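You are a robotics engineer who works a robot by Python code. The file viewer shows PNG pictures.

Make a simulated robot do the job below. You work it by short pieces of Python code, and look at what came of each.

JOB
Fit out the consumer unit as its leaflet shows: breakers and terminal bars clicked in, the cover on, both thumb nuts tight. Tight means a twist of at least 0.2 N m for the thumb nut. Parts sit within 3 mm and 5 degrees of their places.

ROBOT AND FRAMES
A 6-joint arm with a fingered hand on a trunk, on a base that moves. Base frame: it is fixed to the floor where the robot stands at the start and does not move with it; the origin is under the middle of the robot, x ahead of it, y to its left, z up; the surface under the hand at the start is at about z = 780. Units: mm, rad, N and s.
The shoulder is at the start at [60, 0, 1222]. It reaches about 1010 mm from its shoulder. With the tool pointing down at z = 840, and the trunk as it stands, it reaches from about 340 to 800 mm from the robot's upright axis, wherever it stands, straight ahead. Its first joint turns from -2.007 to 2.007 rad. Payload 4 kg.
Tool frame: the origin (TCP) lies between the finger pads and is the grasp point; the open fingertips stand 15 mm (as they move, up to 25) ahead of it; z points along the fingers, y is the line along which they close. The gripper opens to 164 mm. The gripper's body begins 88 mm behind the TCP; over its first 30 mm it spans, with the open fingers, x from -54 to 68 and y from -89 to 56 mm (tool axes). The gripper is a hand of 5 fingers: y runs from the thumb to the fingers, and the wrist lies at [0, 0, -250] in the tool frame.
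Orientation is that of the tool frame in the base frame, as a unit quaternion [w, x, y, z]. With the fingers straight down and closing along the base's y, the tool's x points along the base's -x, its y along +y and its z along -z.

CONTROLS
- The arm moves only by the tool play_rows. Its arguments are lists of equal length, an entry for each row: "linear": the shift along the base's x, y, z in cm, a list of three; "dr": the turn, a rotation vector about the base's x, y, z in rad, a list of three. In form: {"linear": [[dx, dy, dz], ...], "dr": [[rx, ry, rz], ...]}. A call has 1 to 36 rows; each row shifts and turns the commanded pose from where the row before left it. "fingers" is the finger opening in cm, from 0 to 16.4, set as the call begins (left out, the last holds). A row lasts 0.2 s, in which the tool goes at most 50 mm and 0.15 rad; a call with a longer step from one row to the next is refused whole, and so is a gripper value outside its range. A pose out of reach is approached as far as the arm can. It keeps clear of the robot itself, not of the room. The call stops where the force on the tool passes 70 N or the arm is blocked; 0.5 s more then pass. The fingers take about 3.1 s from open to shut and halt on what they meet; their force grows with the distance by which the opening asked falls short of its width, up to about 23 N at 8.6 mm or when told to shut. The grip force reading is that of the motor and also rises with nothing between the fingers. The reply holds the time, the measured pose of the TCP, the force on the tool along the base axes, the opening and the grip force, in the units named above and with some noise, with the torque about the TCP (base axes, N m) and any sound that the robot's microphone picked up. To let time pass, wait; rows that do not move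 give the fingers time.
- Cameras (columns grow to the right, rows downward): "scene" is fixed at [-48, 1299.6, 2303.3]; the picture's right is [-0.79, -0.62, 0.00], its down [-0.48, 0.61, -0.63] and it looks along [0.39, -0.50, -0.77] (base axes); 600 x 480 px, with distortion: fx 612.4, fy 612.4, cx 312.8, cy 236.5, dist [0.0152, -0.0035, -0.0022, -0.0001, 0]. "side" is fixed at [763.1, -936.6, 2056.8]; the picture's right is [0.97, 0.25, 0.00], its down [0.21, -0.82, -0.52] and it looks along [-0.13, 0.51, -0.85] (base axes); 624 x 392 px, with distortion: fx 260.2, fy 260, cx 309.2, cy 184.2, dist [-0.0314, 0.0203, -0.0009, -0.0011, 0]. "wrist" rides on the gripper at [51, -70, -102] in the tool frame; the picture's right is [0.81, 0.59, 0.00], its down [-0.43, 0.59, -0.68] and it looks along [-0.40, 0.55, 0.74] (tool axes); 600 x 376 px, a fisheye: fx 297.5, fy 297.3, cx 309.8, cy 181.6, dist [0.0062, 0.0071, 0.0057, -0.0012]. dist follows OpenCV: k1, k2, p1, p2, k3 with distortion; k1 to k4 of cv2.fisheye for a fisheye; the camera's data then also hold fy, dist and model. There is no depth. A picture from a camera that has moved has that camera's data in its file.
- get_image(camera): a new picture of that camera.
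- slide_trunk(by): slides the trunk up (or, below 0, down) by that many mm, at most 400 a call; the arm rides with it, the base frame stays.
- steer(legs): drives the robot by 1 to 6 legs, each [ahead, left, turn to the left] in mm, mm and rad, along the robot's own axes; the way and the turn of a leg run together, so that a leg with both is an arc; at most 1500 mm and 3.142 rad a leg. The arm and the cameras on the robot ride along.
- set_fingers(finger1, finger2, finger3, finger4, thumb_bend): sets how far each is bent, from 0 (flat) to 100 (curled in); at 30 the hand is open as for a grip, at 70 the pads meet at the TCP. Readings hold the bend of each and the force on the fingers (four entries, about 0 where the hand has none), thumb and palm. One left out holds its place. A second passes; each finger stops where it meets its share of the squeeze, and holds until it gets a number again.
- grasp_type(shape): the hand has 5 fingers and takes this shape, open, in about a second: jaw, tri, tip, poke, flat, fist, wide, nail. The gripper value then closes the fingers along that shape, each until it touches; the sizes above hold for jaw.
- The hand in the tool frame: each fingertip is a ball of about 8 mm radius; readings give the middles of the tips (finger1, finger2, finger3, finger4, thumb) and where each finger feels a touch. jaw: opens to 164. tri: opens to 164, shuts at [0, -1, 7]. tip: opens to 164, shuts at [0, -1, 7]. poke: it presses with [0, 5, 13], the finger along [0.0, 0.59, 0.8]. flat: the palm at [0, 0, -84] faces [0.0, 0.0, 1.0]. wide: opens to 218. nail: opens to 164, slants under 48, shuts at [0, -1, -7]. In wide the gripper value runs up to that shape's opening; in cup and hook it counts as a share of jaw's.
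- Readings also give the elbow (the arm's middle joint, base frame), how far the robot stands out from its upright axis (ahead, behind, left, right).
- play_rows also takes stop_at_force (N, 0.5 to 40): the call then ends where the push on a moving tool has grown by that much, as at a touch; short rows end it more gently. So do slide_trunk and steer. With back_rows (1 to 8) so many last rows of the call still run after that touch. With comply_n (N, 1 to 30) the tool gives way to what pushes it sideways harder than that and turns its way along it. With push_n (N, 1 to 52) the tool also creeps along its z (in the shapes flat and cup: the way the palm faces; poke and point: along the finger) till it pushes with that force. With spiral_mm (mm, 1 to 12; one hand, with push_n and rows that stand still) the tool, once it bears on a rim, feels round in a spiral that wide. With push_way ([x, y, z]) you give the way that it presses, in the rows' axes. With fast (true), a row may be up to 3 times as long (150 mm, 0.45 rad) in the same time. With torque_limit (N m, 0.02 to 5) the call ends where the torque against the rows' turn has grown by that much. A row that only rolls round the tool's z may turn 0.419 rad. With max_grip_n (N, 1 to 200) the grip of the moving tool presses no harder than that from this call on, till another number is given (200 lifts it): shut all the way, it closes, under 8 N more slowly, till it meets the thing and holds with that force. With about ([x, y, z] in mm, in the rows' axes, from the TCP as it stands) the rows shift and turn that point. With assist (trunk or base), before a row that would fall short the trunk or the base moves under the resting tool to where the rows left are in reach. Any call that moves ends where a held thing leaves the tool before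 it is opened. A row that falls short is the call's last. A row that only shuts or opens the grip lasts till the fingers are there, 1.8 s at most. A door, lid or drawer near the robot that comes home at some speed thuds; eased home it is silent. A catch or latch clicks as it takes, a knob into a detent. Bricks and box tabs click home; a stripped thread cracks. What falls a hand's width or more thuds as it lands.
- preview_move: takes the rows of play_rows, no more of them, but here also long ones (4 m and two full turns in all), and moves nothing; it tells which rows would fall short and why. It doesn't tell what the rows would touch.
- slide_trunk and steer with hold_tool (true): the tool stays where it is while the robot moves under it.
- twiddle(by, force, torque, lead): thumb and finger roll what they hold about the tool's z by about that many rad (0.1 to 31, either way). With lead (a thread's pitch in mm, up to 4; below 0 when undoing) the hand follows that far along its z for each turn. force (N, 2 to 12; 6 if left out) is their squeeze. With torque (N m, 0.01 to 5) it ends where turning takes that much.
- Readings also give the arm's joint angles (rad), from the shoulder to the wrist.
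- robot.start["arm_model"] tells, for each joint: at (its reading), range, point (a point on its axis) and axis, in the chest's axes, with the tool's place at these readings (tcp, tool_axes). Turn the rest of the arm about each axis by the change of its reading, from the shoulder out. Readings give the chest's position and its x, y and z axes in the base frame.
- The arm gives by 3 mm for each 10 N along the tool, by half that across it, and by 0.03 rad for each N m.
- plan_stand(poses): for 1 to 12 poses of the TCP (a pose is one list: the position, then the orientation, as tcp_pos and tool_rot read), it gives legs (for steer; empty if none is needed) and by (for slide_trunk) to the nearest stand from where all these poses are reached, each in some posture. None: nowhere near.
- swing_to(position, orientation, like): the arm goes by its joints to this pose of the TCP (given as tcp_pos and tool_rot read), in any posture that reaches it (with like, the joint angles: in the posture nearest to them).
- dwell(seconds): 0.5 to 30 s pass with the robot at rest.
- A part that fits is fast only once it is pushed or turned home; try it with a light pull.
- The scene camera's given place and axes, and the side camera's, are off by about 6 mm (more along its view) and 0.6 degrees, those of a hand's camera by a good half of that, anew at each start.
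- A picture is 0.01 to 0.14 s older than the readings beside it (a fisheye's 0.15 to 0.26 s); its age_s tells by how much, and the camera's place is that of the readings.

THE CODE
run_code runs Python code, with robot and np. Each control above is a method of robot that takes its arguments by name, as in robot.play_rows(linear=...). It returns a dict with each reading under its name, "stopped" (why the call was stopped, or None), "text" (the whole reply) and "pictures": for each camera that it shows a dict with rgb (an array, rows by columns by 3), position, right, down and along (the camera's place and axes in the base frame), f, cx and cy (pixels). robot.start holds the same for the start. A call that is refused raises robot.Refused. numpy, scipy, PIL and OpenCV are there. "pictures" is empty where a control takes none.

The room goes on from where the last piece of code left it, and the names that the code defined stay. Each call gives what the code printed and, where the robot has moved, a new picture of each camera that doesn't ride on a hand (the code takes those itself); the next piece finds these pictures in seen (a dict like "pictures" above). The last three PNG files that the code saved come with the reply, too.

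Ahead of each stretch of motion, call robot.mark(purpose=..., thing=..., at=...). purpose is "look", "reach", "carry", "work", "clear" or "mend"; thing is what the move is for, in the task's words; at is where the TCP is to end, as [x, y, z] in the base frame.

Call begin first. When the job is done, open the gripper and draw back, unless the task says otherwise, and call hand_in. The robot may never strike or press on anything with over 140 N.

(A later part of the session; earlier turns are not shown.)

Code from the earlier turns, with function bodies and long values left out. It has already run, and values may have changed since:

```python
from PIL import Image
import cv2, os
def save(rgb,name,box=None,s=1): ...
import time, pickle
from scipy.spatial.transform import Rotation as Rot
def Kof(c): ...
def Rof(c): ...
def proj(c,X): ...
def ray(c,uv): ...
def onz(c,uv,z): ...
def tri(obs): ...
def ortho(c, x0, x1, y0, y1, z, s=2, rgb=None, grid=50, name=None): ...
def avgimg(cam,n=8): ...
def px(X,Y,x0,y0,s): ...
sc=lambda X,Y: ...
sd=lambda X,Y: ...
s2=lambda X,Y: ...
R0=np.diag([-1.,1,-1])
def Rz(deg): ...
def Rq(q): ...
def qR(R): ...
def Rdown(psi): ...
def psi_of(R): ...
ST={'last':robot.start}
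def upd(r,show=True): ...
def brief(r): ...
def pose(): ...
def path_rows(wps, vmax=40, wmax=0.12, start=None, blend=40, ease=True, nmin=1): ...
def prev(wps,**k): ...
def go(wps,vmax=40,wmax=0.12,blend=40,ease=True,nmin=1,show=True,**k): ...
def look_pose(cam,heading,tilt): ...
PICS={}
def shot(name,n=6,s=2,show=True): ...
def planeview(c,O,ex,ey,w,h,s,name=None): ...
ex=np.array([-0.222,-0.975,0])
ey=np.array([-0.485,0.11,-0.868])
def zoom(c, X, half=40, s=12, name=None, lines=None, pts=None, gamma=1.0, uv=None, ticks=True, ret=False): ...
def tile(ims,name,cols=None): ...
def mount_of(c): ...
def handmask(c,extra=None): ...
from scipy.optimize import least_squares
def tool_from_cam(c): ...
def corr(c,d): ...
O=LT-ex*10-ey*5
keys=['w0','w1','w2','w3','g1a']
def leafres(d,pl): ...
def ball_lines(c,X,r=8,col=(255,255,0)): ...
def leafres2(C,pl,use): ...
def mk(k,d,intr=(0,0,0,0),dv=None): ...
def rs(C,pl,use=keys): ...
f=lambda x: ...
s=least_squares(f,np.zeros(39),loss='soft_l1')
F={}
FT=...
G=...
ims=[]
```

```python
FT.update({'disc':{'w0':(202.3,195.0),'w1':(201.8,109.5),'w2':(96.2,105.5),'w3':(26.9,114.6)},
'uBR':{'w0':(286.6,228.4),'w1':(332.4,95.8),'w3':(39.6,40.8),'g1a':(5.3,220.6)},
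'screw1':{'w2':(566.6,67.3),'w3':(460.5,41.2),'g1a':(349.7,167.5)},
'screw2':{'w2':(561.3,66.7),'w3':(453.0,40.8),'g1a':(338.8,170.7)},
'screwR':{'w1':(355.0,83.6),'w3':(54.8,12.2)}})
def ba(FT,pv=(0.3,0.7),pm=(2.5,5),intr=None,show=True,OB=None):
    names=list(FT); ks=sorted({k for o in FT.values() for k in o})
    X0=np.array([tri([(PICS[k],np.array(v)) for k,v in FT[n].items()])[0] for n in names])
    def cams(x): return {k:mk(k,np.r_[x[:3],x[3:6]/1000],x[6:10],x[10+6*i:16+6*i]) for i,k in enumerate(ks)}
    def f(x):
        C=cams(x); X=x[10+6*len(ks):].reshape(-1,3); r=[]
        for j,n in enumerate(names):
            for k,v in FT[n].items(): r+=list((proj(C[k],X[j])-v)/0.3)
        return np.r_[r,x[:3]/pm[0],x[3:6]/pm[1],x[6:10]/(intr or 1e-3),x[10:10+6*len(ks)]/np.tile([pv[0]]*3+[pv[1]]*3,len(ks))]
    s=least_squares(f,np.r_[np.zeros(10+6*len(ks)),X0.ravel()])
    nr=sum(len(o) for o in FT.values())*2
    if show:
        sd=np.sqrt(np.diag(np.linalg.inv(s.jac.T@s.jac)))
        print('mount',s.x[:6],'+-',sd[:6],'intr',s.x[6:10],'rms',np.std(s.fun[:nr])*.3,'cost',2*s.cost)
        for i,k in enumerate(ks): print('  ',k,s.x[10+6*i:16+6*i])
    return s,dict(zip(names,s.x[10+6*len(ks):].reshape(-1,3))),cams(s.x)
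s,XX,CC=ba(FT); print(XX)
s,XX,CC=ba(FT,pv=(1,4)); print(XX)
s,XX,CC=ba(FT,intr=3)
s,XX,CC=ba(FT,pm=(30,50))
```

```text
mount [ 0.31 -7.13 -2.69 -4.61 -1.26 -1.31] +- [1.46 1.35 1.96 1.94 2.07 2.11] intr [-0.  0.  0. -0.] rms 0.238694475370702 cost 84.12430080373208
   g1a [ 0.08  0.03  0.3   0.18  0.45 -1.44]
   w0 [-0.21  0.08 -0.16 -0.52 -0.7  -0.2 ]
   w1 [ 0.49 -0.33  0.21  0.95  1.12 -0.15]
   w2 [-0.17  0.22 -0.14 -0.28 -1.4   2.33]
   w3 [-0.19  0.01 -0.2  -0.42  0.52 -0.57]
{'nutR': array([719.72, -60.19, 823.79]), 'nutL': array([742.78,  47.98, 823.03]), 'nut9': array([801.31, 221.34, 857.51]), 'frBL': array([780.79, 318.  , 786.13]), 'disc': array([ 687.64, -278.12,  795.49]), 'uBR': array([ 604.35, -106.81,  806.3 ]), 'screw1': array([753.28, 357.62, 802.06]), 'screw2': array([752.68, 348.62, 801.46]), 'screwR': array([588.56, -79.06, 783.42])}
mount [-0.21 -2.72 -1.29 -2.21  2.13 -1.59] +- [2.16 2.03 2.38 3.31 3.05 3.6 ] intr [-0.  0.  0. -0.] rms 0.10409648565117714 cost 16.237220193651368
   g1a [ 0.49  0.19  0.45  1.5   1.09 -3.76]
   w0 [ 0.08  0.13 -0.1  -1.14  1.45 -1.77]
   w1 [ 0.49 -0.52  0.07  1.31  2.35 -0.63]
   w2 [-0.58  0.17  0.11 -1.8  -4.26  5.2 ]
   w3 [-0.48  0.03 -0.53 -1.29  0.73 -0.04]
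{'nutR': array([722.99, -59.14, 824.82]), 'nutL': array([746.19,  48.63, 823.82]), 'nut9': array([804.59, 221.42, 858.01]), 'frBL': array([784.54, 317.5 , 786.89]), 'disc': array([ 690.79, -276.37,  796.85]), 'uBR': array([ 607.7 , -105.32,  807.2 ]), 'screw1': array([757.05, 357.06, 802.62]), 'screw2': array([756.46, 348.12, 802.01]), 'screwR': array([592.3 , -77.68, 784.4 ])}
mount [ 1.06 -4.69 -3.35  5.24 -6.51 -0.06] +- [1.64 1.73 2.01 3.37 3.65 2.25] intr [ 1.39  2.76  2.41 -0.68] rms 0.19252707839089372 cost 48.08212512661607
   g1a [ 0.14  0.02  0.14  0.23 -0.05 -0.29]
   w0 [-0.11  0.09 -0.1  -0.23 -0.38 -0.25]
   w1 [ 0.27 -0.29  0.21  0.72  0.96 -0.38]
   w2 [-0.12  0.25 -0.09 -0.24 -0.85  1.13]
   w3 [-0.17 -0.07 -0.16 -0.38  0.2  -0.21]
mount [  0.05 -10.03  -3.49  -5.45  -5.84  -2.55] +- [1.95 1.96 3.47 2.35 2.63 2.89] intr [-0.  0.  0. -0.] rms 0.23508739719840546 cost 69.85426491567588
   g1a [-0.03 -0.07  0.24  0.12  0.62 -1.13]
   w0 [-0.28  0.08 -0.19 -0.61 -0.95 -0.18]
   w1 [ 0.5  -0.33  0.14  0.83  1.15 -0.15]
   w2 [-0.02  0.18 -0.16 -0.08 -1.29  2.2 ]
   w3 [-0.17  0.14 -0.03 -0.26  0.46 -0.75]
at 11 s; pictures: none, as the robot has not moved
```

```python
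DM=np.array([0.5,-2.3,-0.6,-0.002,0.001,-0.001])
def CAM(k): return corr(PICS[k],DM) if isinstance(k,str) else k
EDG=[(a,b) for a in range(8) for b in range(a+1,8) if bin(a^b).count('1')==1]
def box(x0,x1,y0,y1,z0,z1): return np.array([[x0,y0,z0],[x1,y1,z1]],float)
def bcorners(b): return np.array([[b[(i>>0)&1,0],b[(i>>1)&1,1],b[(i>>2)&1,2]] for i in range(8)])
def T6(p):  # x,y,z,yaw,roll(about x),pitch(about y) in degrees
    return np.array(p[:3],float),Rz(p[3])@Rot.from_euler('xy',[p[4],p[5]],degrees=True).as_matrix()
def occluded(o,Pl,boxes,eps=0.08):
    d=Pl-o; occ=np.zeros(len(Pl),bool); d=np.where(np.abs(d)<1e-9,1e-9,d)
    for b in boxes:
        t0=(b[0]+eps-o)/d; t1=(b[1]-eps-o)/d
        tn=np.minimum(t0,t1).max(1); tf=np.maximum(t0,t1).min(1)
        occ|=(tn<tf)&(tn<1)&(tf>0)
    return occ
def inside(Pl,boxes):
    m=np.zeros(len(Pl),bool)
    for b in boxes: m|=((Pl>b[0])&(Pl<b[1])).all(1)
    return m
def segs_of(model):
    boxes,extra=model if isinstance(model,tuple) else (model,[])
    S=[(bcorners(b)[i],bcorners(b)[j]) for b in boxes for i,j in EDG]+[(np.array(a,float),np.array(b,float)) for a,b in extra]
    return np.array(S),boxes,len(boxes)*12
def hand_mask(c,grow=3):
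    # fixed parts + fingers drawn from the tip readings
    m=np.zeros((376,600),np.uint8)
    for p in ([(105,110),(130,90),(200,110),(212,190),(226,290),(232,328),(292,330),(332,322),(398,312),(410,270),(445,130),(452,70),(466,0),(560,0),(555,150),(530,260),(500,330),(505,376),(122,376),(135,320),(105,260)],):
        cv2.fillPoly(m,[np.array(p,np.int32)],255)
    cv2.fillPoly(m,[np.array([(200,110),(212,190),(226,290),(232,328),(292,330),(332,322),(398,312),(410,270),(445,130)],np.int32)],0)
    p,R=tool_from_cam(c)
    for i,t in enumerate(c['state']['fingertips']):
        t=np.array(t,float); az=np.radians([-18,54,126,198,270][i]); e=np.array([np.cos(az),np.sin(az),0])
        B=e*45+[0,0,-95]; r=t@e; L1,L2=64,48; d=np.hypot(r-45,t[2]+95); a=np.arccos(np.clip((L1*L1+d*d-L2*L2)/(2*L1*d),-1,1)); th=np.arctan2(r-45,t[2]+95)+a
        Kn=B+L1*(np.sin(th)*e+np.cos(th)*np.array([0,0,1]))
        for A_,B_,r0,r1 in ((t,Kn,9.5,11.5),(Kn,Kn+(B-Kn)*0.4,11.5,11.5)):
            for f_ in np.linspace(0,1,14):
                X=p+R@(A_+f_*(B_-A_)); rr=(r0+f_*(r1-r0))*(1.1 if i==4 and f_>0.2 else 1)
                q=proj(c,np.array([l[0] for l in ball_lines(c,X,rr)])); cv2.fillPoly(m,[np.round(q).astype(np.int32)],255)
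    m|=(c['rgb'].max(2)<3).astype(np.uint8)*0
    return cv2.dilate(m,np.ones((2*grow+1,2*grow+1),np.uint8))>0
def samples(c,model,pose6,step=2.0,mask=None,occ=()):
    S,boxes,nb=segs_of(model); t,R=T6(pose6); idx=[];fr=[]
    uv=proj(c,S@R.T+t); Ln=np.linalg.norm(uv[:,0]-uv[:,1],axis=1)
    for i in range(len(S)):
        n=int(min(Ln[i]/step,200))
        if n<1: continue
        m=min(1.2/Ln[i],.3); idx+=[i]*n; fr+=list(m+(1-2*m)*(np.arange(n)+.5)/n)
    idx=np.array(idx); fr=np.array(fr); Pl=S[idx,0]+fr[:,None]*(S[idx,1]-S[idx,0]); Dl=S[idx,1]-S[idx,0]; Dl/=np.linalg.norm(Dl,axis=1)[:,None]
    ok=~occluded(R.T@(c['position']-t),Pl,boxes)
    # drop edges that are only seams of the union
    ax=np.abs(Dl).argmax(1); e1=np.eye(3)[(ax+1)%3]*.03; e2=np.eye(3)[(ax+2)%3]*.03
    cnt=sum(inside(Pl+a*e1+b*e2,boxes).astype(int) for a in(-1,1) for b in(-1,1))
    ok&=(idx>=nb)|(cnt==1)|(cnt==3)
    X=Pl@R.T+t
    for om,op in occ:
        t2,R2=T6(op); ok&=~occluded(R2.T@(c['position']-t2),(X-t2)@R2,om[0] if isinstance(om,tuple) else om)
    u=proj(c,X); H,Wd=c['rgb'].shape[:2]; ok&=(u[:,0]>3)&(u[:,0]<Wd-4)&(u[:,1]>3)&(u[:,1]<H-4)
    if mask is not None: ok&=~mask[np.clip(np.round(u[:,1]).astype(int),0,H-1),np.clip(np.round(u[:,0]).astype(int),0,Wd-1)]
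    d=proj(c,X+0.2*Dl@R.T)-u; d/=np.linalg.norm(d,axis=1)[:,None]+1e-12
    return idx[ok],fr[ok],u[ok],np.stack([-d[:,1],d[:,0]],1)[ok]
def find_edges(img,u,n,rad,thr):
    ts=np.arange(-rad-1,rad+1.01,0.25); tg=np.stack([n[:,1],-n[:,0]],1); prof=0
    for o in(-1,0,1):
        q=(u[:,None]+ts[None,:,None]*n[:,None]+o*tg[:,None]).astype(np.float32); prof=prof+cv2.remap(img,q[...,0],q[...,1],cv2.INTER_CUBIC)/3
    g=np.linalg.norm(prof[:,4:]-prof[:,:-4],axis=2)/np.sqrt(3); tt=ts[2:-2]
    pk=np.zeros_like(g,bool); pk[:,1:-1]=(g[:,1:-1]>=g[:,:-2])&(g[:,1:-1]>g[:,2:])&(g[:,1:-1]>thr)
    sc=np.where(pk,np.sqrt(g)*np.exp(-0.5*(tt/(rad*.7))**2),0); j=np.clip(sc.argmax(1),1,g.shape[1]-2); i=np.arange(len(u))
    a,b,cc=g[i,j-1],g[i,j],g[i,j+1]; off=tt[j]+0.25*0.5*(a-cc)/np.minimum(a-2*b+cc,-1e-6)
    return sc.max(1)>0,off,b
def fit(views,mfun,p0,free,prior=None,rads=(4,3,2,1.5,1.5),thr=4,occ=(),show=True,name=None,half=60,s=7,gamma=.7,maskfn=None,ctr=None):
    # p0: dict with x,y,z,yaw,roll,pitch and shape parameters
    p=dict(roll=0,pitch=0); p.update(p0); pi=dict(p); cs=[CAM(v) for v in views]
    ms=[(maskfn or hand_mask)(c) if c['model']=='fisheye' else None for c in cs]; imgs=[c['rgb'].astype(np.float32) for c in cs]
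    P6=lambda p:[p[k] for k in('x','y','z','yaw','roll','pitch')]
    data=[];sd={}
    for rad in rads:
        data=[]
        for c,m,im in zip(cs,ms,imgs):
            idx,fr,u,n=samples(c,mfun(p),P6(p),mask=m,occ=occ)
            if len(u)==0: continue
            ok,off,g=find_edges(im,u,n,rad,thr); data.append((c,idx[ok],fr[ok],(u+off[:,None]*n)[ok],n[ok],np.clip(g[ok]/20,.25,1)**.5))
        def f(x):
            q=dict(p); q.update(zip(free,x)); S=segs_of(mfun(q))[0]; t,R=T6(P6(q)); r=[]
            for c,idx,fr,u,n,w in data:
                X=(S[idx,0]+fr[:,None]*(S[idx,1]-S[idx,0]))@R.T+t; r.append(((proj(c,X)-u)*n).sum(1)*w)
            r=np.concatenate(r); cs_=max(0.35,rad*.25); r=np.sign(r)*cs_*np.sqrt(np.log1p((r/cs_)**2))
            return np.r_[r,[(q[k]-pi[k])/(prior or {}).get(k,30) for k in free]]
        if not free: break
        sol=least_squares(f,[p[k] for k in free],diff_step=None,x_scale=1.0); p.update(zip(free,sol.x))
        sd=dict(zip(free,0.6*np.sqrt(np.diag(np.linalg.pinv(sol.jac.T@sol.jac)))))
    if show and free: print('fit n',sum(len(d[1]) for d in data),'rms %.2f'%np.sqrt(np.mean(sol.fun[:-len(free)]**2)),' '.join('%s=%.2f(%.2f)'%(k,p[k],sd[k]) for k in free))
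    if name: tile([overlay(c,[(mfun(p),P6(p))],ctr if ctr is not None else P6(p)[:3],half,s,gamma,m,occ) for c,m in zip(cs,ms)],name,min(len(cs),3))
    return {k:float(v) for k,v in p.items()}
P6=lambda p:[p.get(k,0) for k in('x','y','z','yaw','roll','pitch')]
def overlay(c,items,X,half=60,s=7,gamma=.7,mask=None,occ=(),name=None):
    c=CAM(c); im=zoom(c,X,half,s,gamma=gamma); hx,hy=(half,half) if np.isscalar(half) else half
    u0=proj(c,X); o=np.array([int(round(u0[0]-hx)),int(round(u0[1]-hy))])
    for j,(m,p6) in enumerate(items):
        idx,fr,u,n=samples(c,m,p6,step=1.0,mask=mask,occ=list(occ)+[it for i,it in enumerate(items) if i!=j])
        for q in (u-o)*s: cv2.circle(im,(int(q[0]*16),int(q[1]*16)),14,[(255,0,255),(0,255,255),(255,255,0)][j%3],-1,cv2.LINE_AA,4)
    if name: Image.fromarray(im).save(name)
    return im
def m_grom(p):
    L,T,H=p['L']/2,p['T']/2,p['H']
    return [box(-L,L,-T,-T+p['f'],0,H),box(-L,L,T-p['f'],T,0,H),box(-L+p['g'],L-p['g'],-T+.5,T-.5,0,H)]
gB=fit(['g1a'],m_grom,dict(x=706,y=353,z=780,yaw=98,L=38,T=8,H=22,f=2,g=3),['x','y','yaw','L','T','H'],name='a.png',half=45,s=10,gamma=.5)
c=CAM('g1a'); m=hand_mask(c); im=c['rgb'].copy(); im[m]=im[m]//2+60; save(im,'b.png',None,2)
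```

```text
fit n 78 rms 0.32 x=706.68(1.06) y=353.29(7.99) yaw=97.47(0.47) L=38.11(16.10) T=9.24(0.22) H=22.27(0.46)
at 11 s; pictures: a.png, b.png
```

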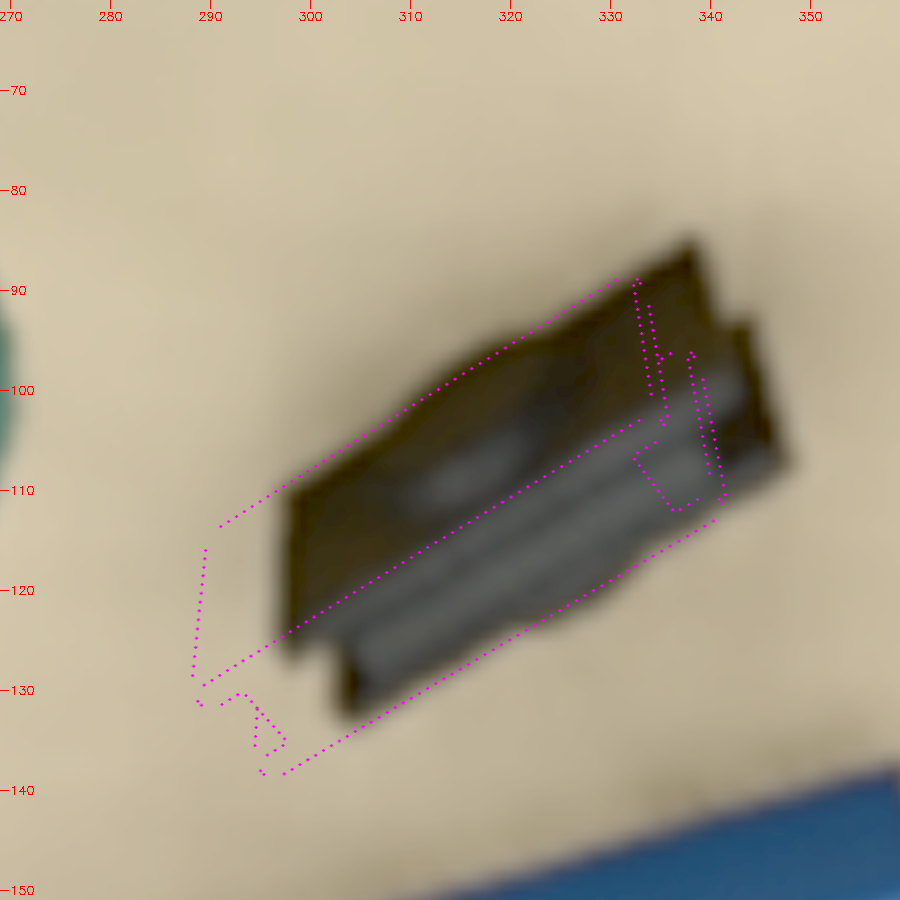

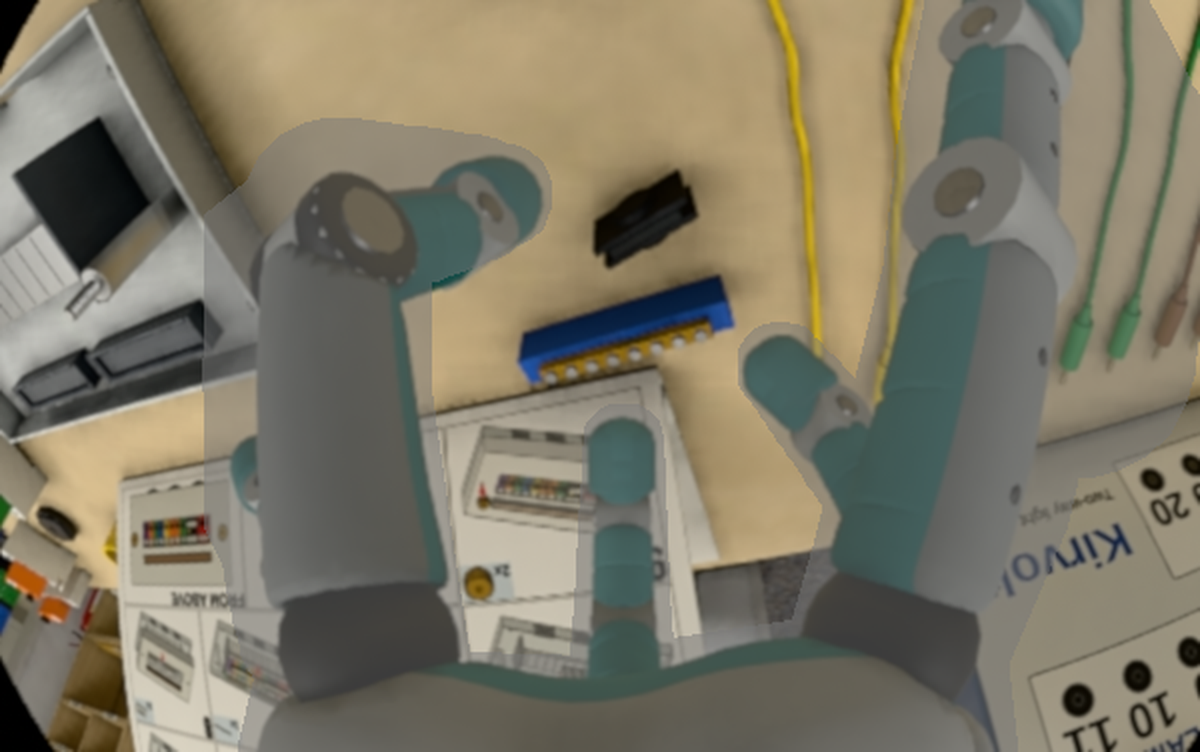

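```python
gB=fit(['g1a'],m_grom,dict(x=706,y=359,z=780,yaw=97.5,L=36,T=9,H=22,f=2,g=3),['x','y','yaw','L','T','H','g','f'],prior=dict(g=1,f=.5),name='a.png',half=45,s=8,gamma=.5)
for k,uv in (('g1a',(44,8)),('g1a',(5.3,220.6)),('w2',(469,17)),('w1',(418,-1))):
    print(k,onz(CAM(k),uv,805))
tile([zoom(CAM('g1a'),None,(75,120),5,uv=(70,115)),zoom(CAM('w1'),None,(85,100),5,uv=(405,90))],'b.png')
tile([zoom(CAM('w0'),None,(65,60),9,uv=(340,245))],'c.png')
```

```text
fit n 126 rms 0.31 x=705.86(0.17) y=359.52(0.13) yaw=97.38(0.35) L=36.87(0.25) T=9.21(0.19) H=22.26(0.39) g=2.78(0.39) f=1.93(0.23)
g1a [527.01 241.62 805.  ]
g1a [ 609.66 -108.92  805.  ]
w2 [686.11 198.99 805.  ]
w1 [448.3  -59.92 805.  ]
at 11 s; pictures: a.png, b.png, c.png
```

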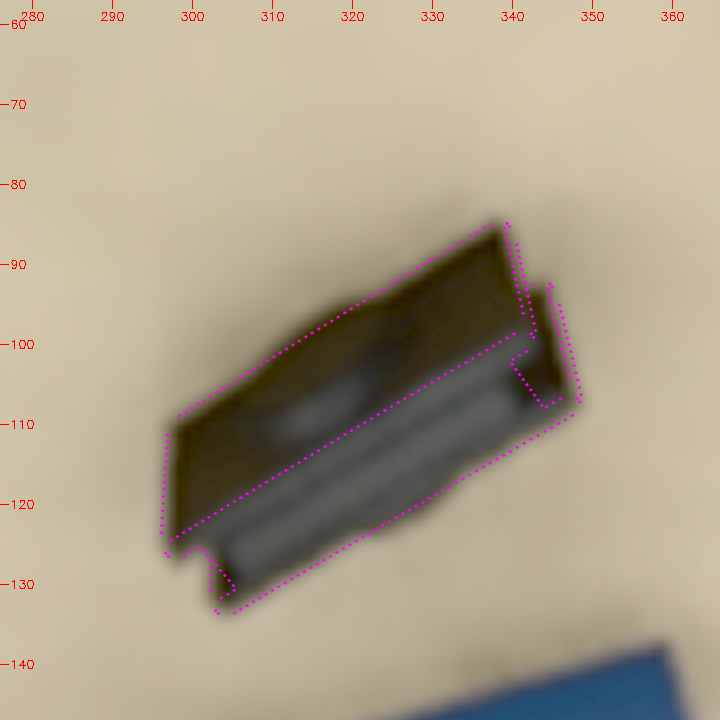

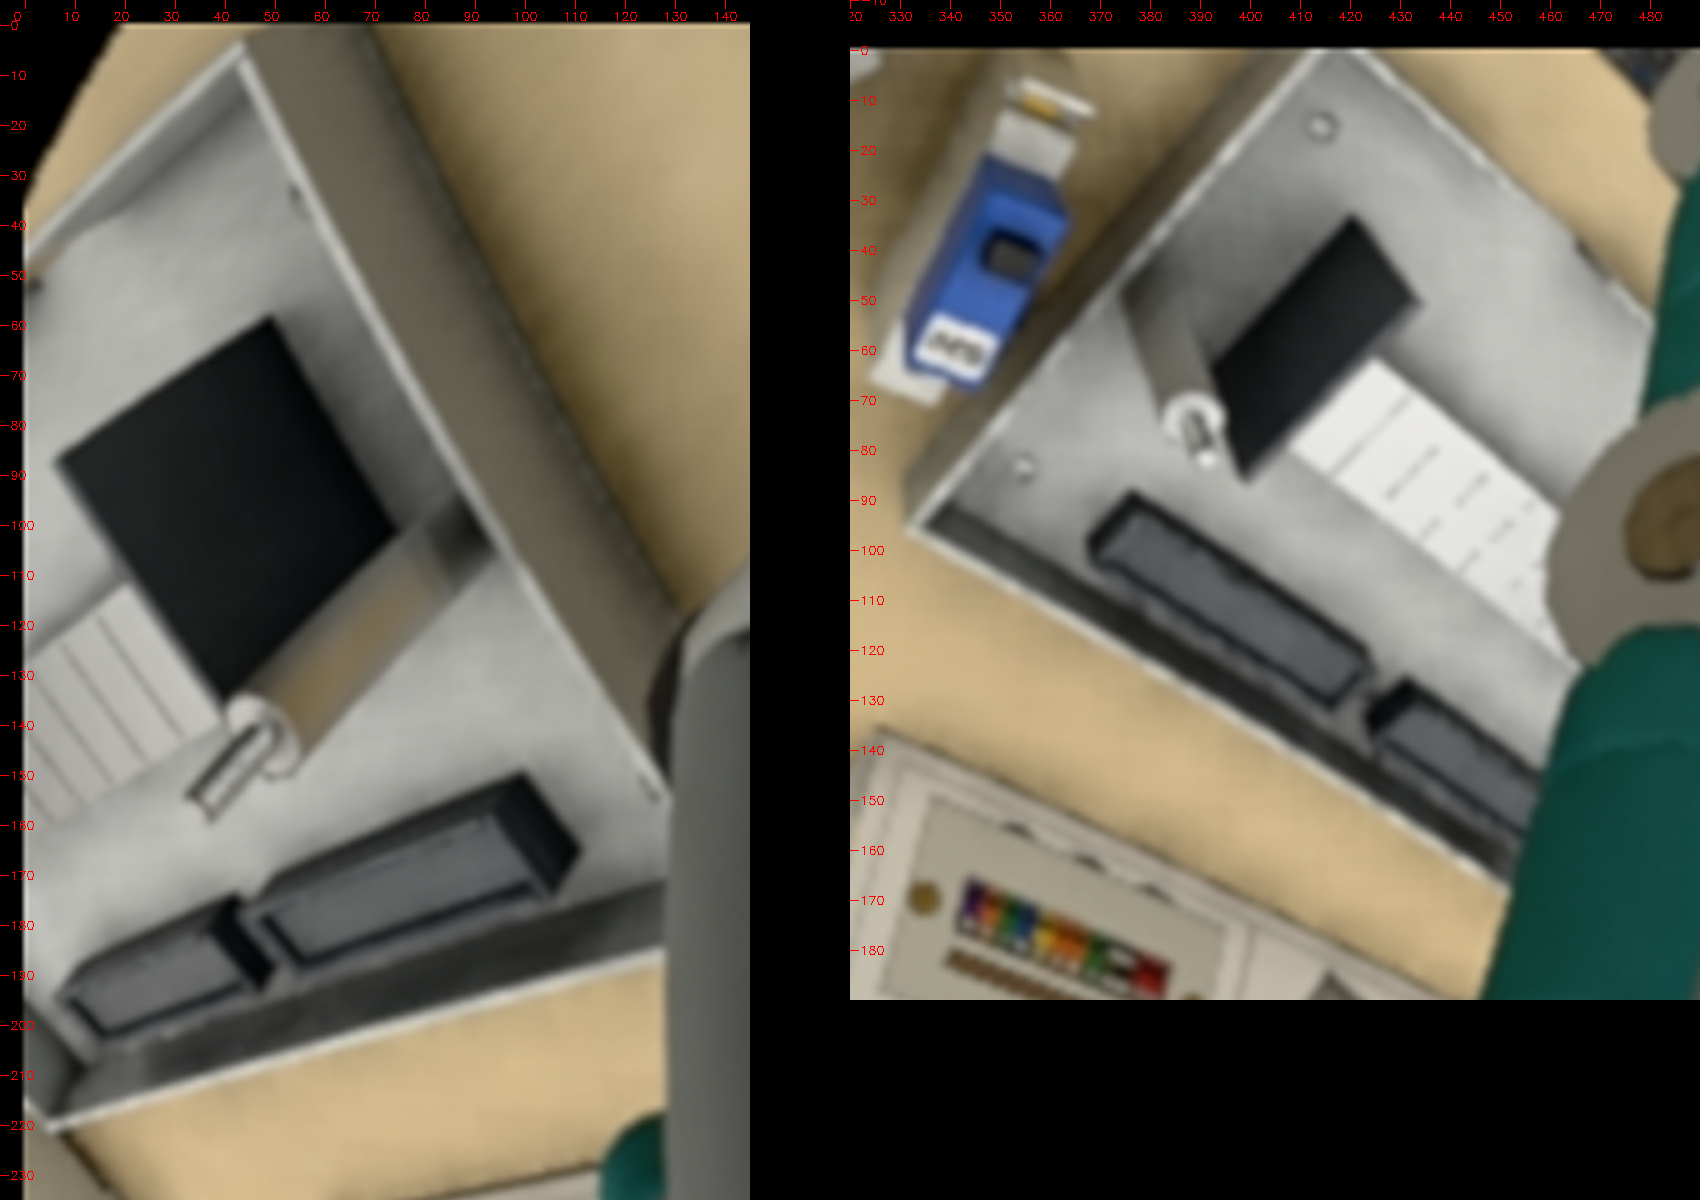

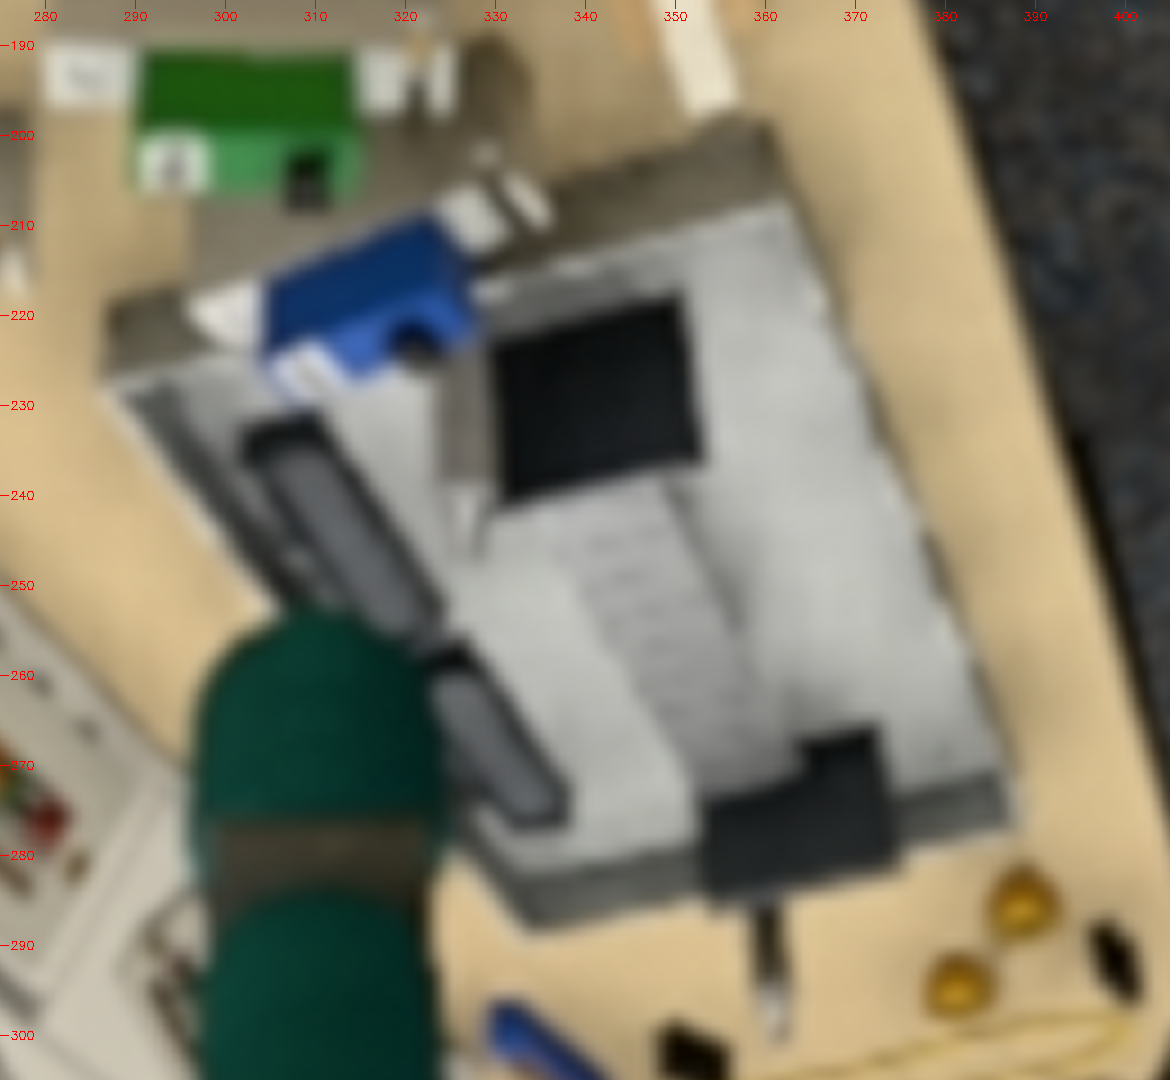

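```python
def T2(A,uvA,B,uvB): return tri([(CAM(A),np.array(uvA,float)),(CAM(B),np.array(uvB,float))])
U0=dict(x=566.5,y=68,z=780,yaw=-104)
def loc(X,U=None):
    t,R=T6(P6(U or U0)); return (np.asarray(X)-t)@R
def wor(X,U=None):
    t,R=T6(P6(U or U0)); return np.asarray(X,float)@R.T+t
for nm,a in {'studL':('g1a',(35.5,156.5),'w0',(361,299.5)),'studR':('w1',(391,81.5),'w0',(328,246.5)),'postR':('w1',(388.7,74.5),'w0',(326.7,239.5)),'stopR front top':('w1',(434,50.5),'w0',(353,236.3)),'stopR back top':('w1',(398.5,86),'w0',(330.5,241.5)),'stopL front top':('g1a',(6,87),'w0',(375,282)),'holderR corner':('w1',(368,101),'w0',(302,236)),'FL':('g1a',(43,5),'w0',(387.5,277.5))}.items():
    X,e=T2(*a); print(nm,loc(X),e)
print('rail',loc(onz(CAM('w1'),(425,62),800)),loc(onz(CAM('w1'),(407,79),800)),loc(onz(CAM('w0'),(349,238.5),800)))
for uv in [(82,125)]: pass
```

```text
studL [-140.52   -0.41   83.03] [array([-0.8, -2.2]), array([-0.5,  0.3])]
studR [140.06  -3.94  86.01] [array([ 0.7, -0.9]), array([-0.6,  0.2])]
postR [137.12  -1.54  65.84] [array([ 0.4, -0.4]), array([-0.3,  0.1])]
stopR front top [109.92 -51.59  53.28] [array([-0.5,  0.4]), array([ 0.3, -0.1])]
stopR back top [112.71   2.35  55.62] [array([ 2.6, -3.2]), array([-2.1,  1. ])]
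stopL front top [-112.3   -49.77   53.21] [array([-0.3, -0.6]), array([-0.2,  0. ])]
holderR corner [107.79  64.84  16.89] [array([-0.2,  0.3]), array([ 0.2, -0.1])]
FL [-158.61  -81.71   24.36] [array([0.6, 1.3]), array([ 0.4, -0. ])]
rail [ 88.2  -28.08  20.  ] [89.75  5.1  20.  ] [ 61.49 -31.    20.  ]
at 11 s; pictures: none, as the robot has not moved
```

```python
def settle():
    a=robot.get_image(camera='wrist')['pictures']['wrist']
    for i in range(12):
        time.sleep(0.25); b=robot.get_image(camera='wrist')['pictures']['wrist']
        if np.abs(a['position']-b['position']).max()<0.05 and np.abs(a['along']-b['along']).max()<2e-4: break
        a=b
    time.sleep(0.3)
def shot(name,n=8,s=2,show=False):
    settle(); c=avgimg('wrist',n); c['state']={k:v for k,v in ST['last'].items() if k not in('pictures',)}; PICS[name]=c
    pickle.dump(PICS,open('pics.pkl','wb')); p,R=tool_from_cam(c); ST['rest']=(ST['last']['time_s'],p,R)
    print(name,'rest tcp',p,'psi %.2f'%psi_of(R),'z',(R[:,2]*1000).round(1)[:2])
    if show: save(c['rgb'],name+'.png',None,s)
    return c
def pose():
    r=ST['last']
    if 'rest' in ST and ST['rest'][0]==r['time_s']: return ST['rest'][1].copy(),ST['rest'][2].copy()
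    return np.array(r['tcp_pos'],float),Rq(r['tool_rot'])
ST['rest']=(ST['last']['time_s'],)+tool_from_cam(PICS['g1a'])
Rg=Rdown(gB['yaw']-180); pg=np.array([gB['x'],gB['y'],801])+Rg[:,1]*1.0
go([(pg+[0,0,24],Rg)],vmax=12,fingers=2.2)
shot('g1b')
gB2=fit(['g1b'],m_grom,gB,['x','y','yaw'],name='a.png',half=70,s=6,gamma=.5)
gB3=fit(['g1a','g1b'],m_grom,gB2,['x','y','z','yaw','L','T','H'],name='b.png',half=50,s=7,gamma=.5)
print(ST['last']['fingertips'])
```

```text
t 12.2 tcp [707.2 358.3 825.8] psi -82.9 z [ 0.  0. -1.] F [-0.2 -0.4 -0.5] M [-0.02 -0.01  0.01] open 23.5 grip 0.0 ff [0.0, 0.0, 0.1, 0.1, 0.0, 0.0] stop None
   >> joints allow a turn about the tool's z of: [2.618, -3.316]
g1b rest tcp [706.4  357.48 824.81] psi -82.88 z [-1.2 -2.3]
fit n 74 rms 0.38 x=703.61(0.14) y=358.31(0.11) yaw=94.06(0.68)
fit n 171 rms 0.34 x=720.63(1.71) y=352.06(0.78) z=747.48(3.48) yaw=97.70(0.41) L=39.98(0.50) T=10.63(0.29) H=27.45(0.57)
[[109.7, -35.8, -7.9], [8.2, 11.7, 3.9], [-8.5, 12.1, 3.7], [-107.1, -34.3, -7.0], [0.1, -14.0, 4.3]]
at 12 s; pictures: scene, side, a.png, b.png
```

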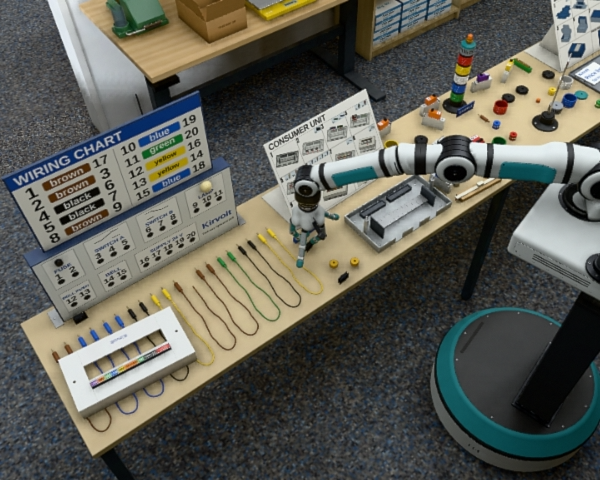

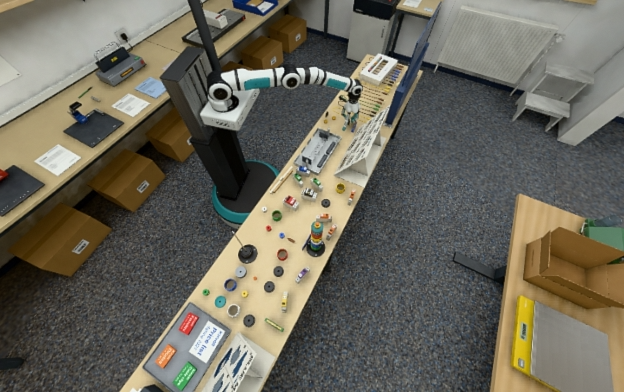

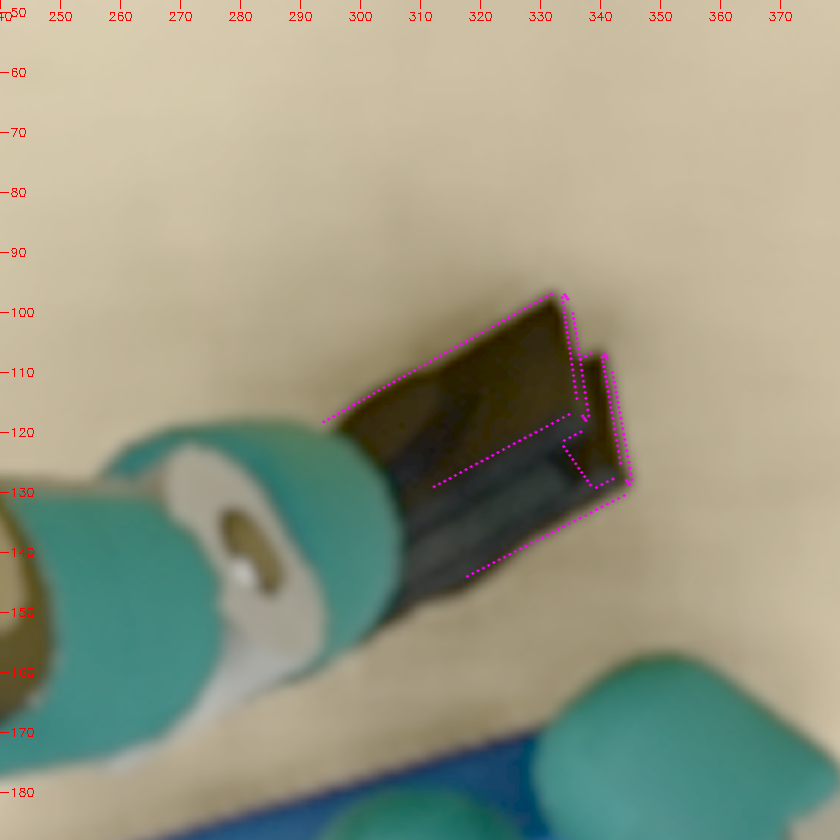

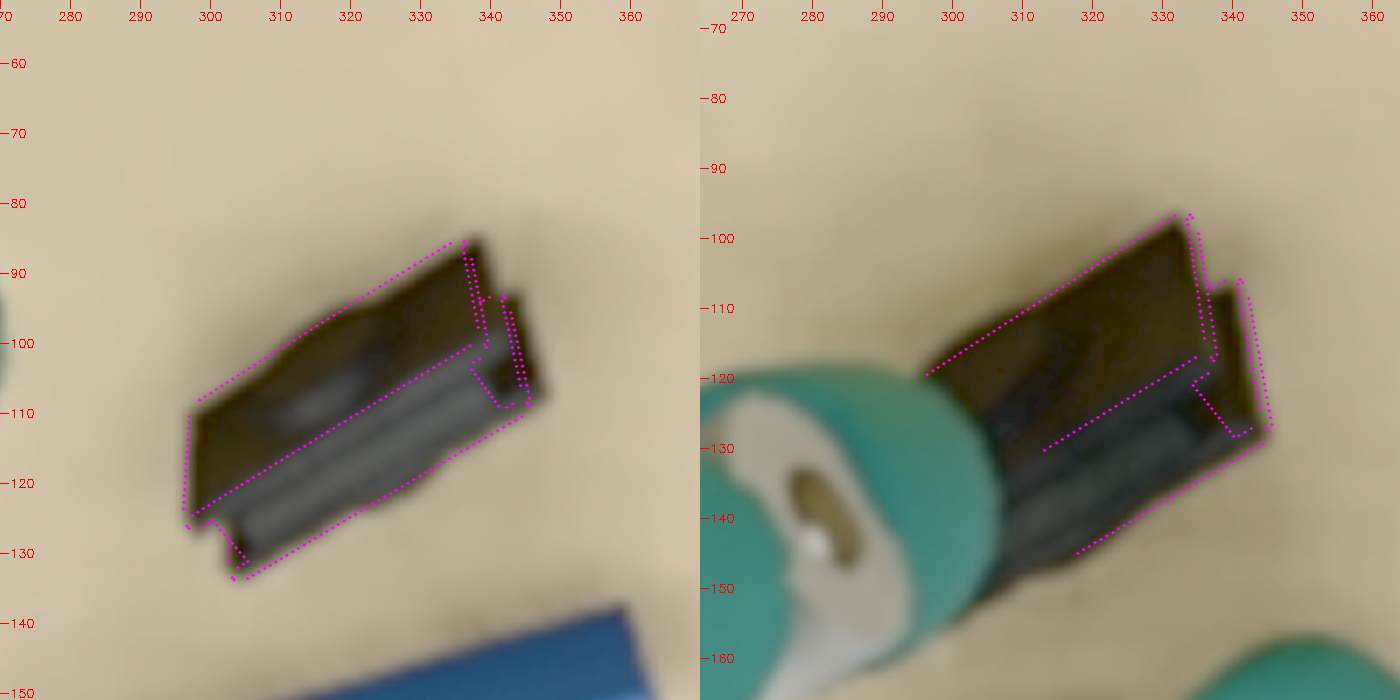

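```python
r=upd(robot.dwell(seconds=0.5)); print(r['fingertips'],r['bend'])
c=shot('g1c'); c=CAM('g1c'); p,R=tool_from_cam(c); L=[]
for t in c['state']['fingertips']: L+=ball_lines(c,p+R@np.array(t),9.3)
zoom(c,None,(90,70),7,'a.png',lines=L,uv=(315,160),gamma=.6);
gB2=fit(['g1c'],m_grom,dict(gB2,yaw=97.4),['x','y'])
print(mount_of(PICS['g1c'])[0])
```

```text
t 12.7 tcp [707.3 358.4 825.9] psi -82.9 z [ 0.  0. -1.] F [-0.1 -0.2  0. ] M [-0.01 -0.02  0.  ] open 21.8 grip 0.1 ff [0.0, 0.0, 0.1, 0.1, 0.0, 0.0] stop None
   >> mean force: [0.31, 0.1, 0.1]
[[111.9, -35.4, -9.7], [11.1, 15.4, 6.6], [-10.8, 14.8, 6.0], [-112.1, -36.1, -10.3], [0.4, -18.7, 6.4]] [0.0, 65.0, 65.0, 0.0, 65.0]
g1c rest tcp [706.47 357.62 824.84] psi -82.87 z [-0.6 -2.1]
a.png origin (225, 90) scale 7
fit n 80 rms 0.39 x=704.20(0.08) y=358.91(0.10)
[  50.84  -70.43 -101.1 ]
at 13 s; pictures: scene, side, a.png
```

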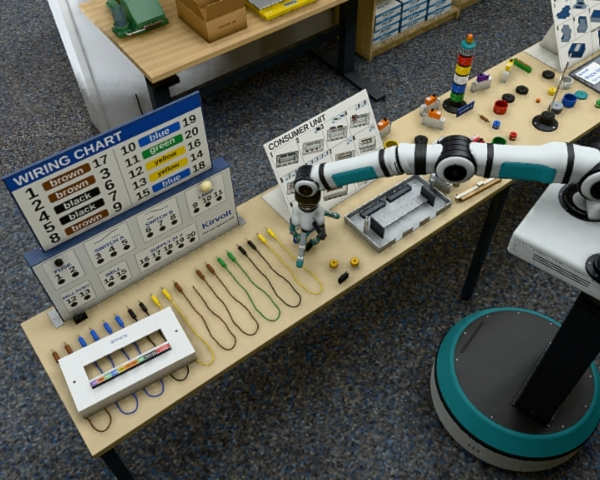

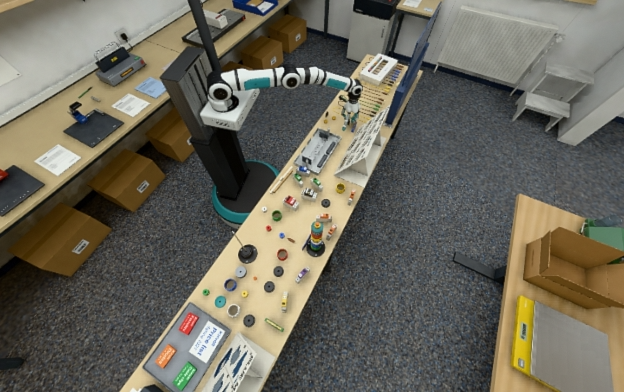

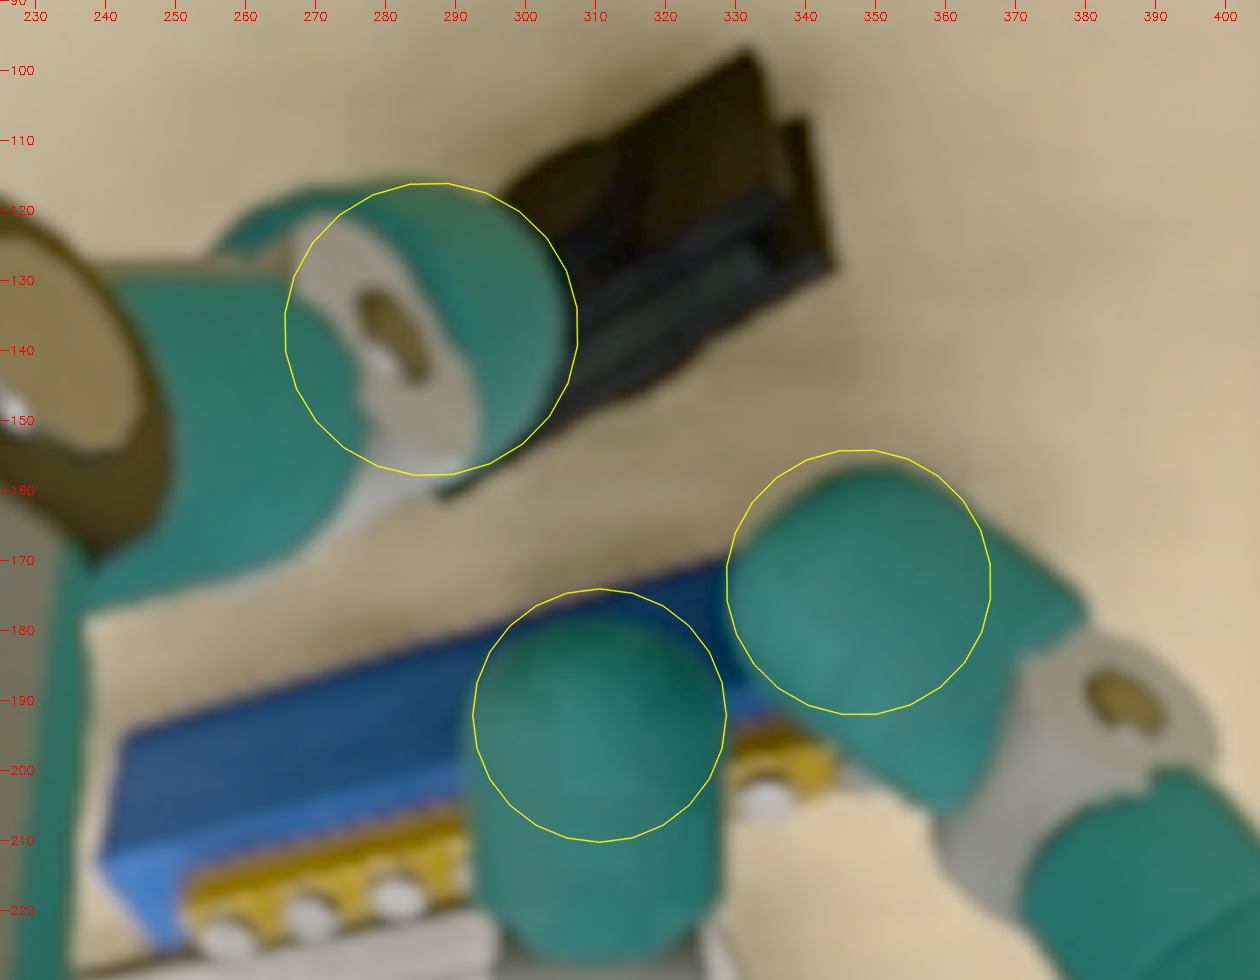

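```python
pg=np.array([gB2['x'],gB2['y'],801.5])+Rg[:,1]*0.8
go([(pg,Rg)],vmax=10,stop_at_force=5)
def grip(w,rows=1,**k): return upd(robot.play_rows(linear=[[0,0,0]]*rows,dr=[[0,0,0]]*rows,fingers=w,**k))
r=grip(0); print(r['fingertips'])
shot('g1d',show=True)
```

```text
t 15.0 tcp [705.3 362.7 802.9] psi -82.3 z [ 0.  0. -1.] F [ 1.   0.  -0.6] M [-0.01  0.01 -0.04] open 22.0 grip 0.0 ff [0.0, 0.0, 0.0, 0.0, 0.0, 0.0] stop None
   >> joints allow a turn about the tool's z of: [2.618, -3.316]
t 15.9 tcp [705.3 362.6 802.7] psi -82.3 z [ 0.  0. -1.] F [-0.5 -0.3  0.4] M [0.   0.01 0.02] open 15.4 grip 23.2 ff [0.0, 8.4, 9.4, 0.1, 16.1, 0.0] stop None
   >> mean force: [-0.09, -0.19, 0.16] | touch: [-, [7.7, 7.0, 6.3], [-4.9, 6.4, 7.2], -, [0.2, -9.1, 5.9]] | joints allow a turn about the tool's z of: [2.618, -3.316]
[[108.6, -35.3, -6.3], [7.6, 11.7, 6.1], [-7.8, 12.0, 6.1], [-109.8, -36.3, -8.7], [0.2, -14.1, 5.7]]
g1d rest tcp [705.66 361.62 802.1 ] psi -82.37 z [2.6 2.2]
at 16 s; pictures: scene, side, g1d.png
```

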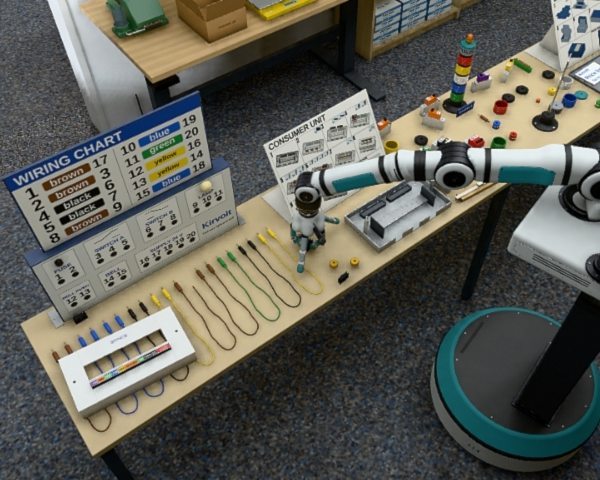

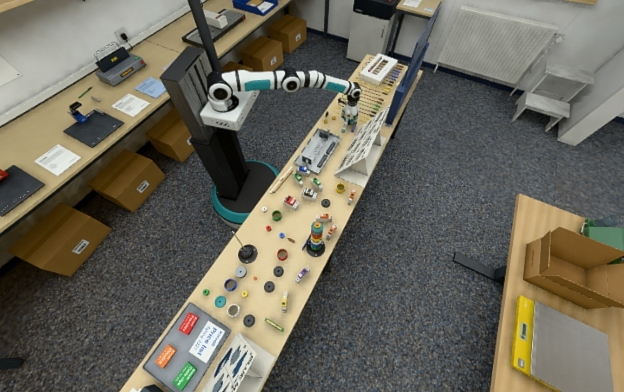

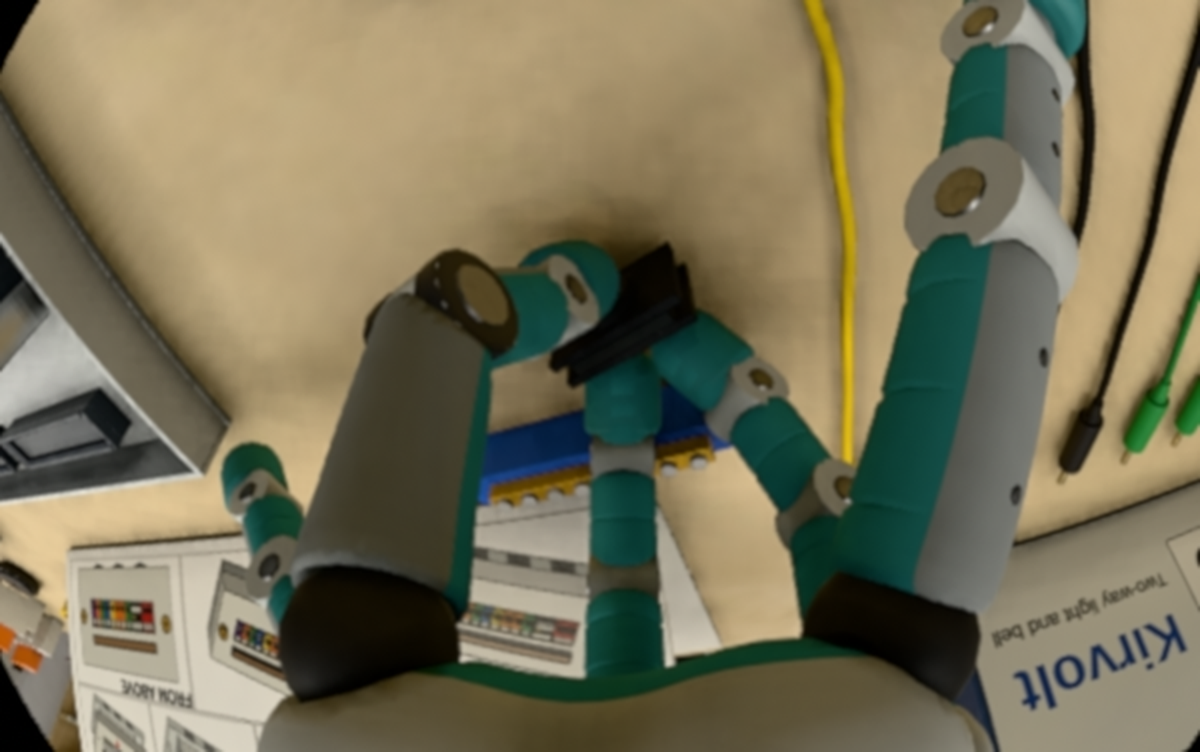

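```python
def inhand(k,p):
    t,R=T6(P6(p)); pt,Rt=tool_from_cam(CAM(k)); return Rt.T@(t-pt),Rt.T@R
def to_p(t,R,base=None):
    yaw=np.degrees(np.arctan2(R[1,0],R[0,0])); Q=Rz(-yaw)@R; e=Rot.from_matrix(Q).as_euler('xyz',degrees=True)
    o=dict(base or {}); o.update(x=t[0],y=t[1],z=t[2],yaw=yaw,roll=e[0],pitch=e[1]); return o
def held_at(k,H,base=None):
    pt,Rt=tool_from_cam(CAM(k)); return to_p(pt+Rt@H[0],Rt@H[1],base)
def showH(H):
    print('in hand t',H[0],'rot(deg)',np.degrees(Rot.from_matrix(H[1]@R0.T@np.eye(3)).as_rotvec()) if False else np.round([to_p(H[0],R0@H[1])[k] for k in('yaw','roll','pitch')],2))
gh=fit(['g1d'],m_grom,gB2,['x','y','yaw','roll','pitch'],prior=dict(roll=1,pitch=1),name='a.png',half=55,s=8,gamma=.5,maskfn=lambda c:hand_mask(c,0))
Hg=inhand('g1d',gh); showH(Hg)
pn=wor([-70,-82,0]); print(pn)
robot.mark(purpose='carry',thing='grommet',at=[pn[0],pn[1],805])
p,R=pose()
go([(p+[0,0,50],None),([660,310,895],Rdown(-90)),([pn[0]-10,pn[1]+15,895],Rdown(-104)),([pn[0]-5,pn[1],865],Rdown(-104))],vmax=35,blend=25)
shot('g1e',show=True)
```

```text
fit n 74 rms 0.36 x=704.94(0.14) y=360.70(0.14) yaw=96.63(0.55) roll=0.32(0.45) pitch=0.36(0.53)
in hand t [-0.86 -0.9  22.1 ] rot(deg) [179.     0.48   0.46]
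[503.87 155.76 780.  ]
t 19.6 tcp [497.4 154.9 866.1] psi -104.2 z [-0. -0. -1.] F [-0.6  1.2 -0.1] M [ 0.01 -0.03  0.03] open 15.3 grip 16.5 ff [0.1, 8.0, 8.0, 0.0, 15.7, 0.0] stop None
   >> touch: [-, [7.9, 7.0, 5.5], [-4.8, 6.8, 6.6], -, [0.4, -9.1, 5.5]] | joints allow a turn about the tool's z of: [2.443, -3.491]
g1e rest tcp [498.27 154.67 864.93] psi -104.25 z [-1.6 -1.8]
at 20 s; pictures: scene, side, a.png, g1e.png
```

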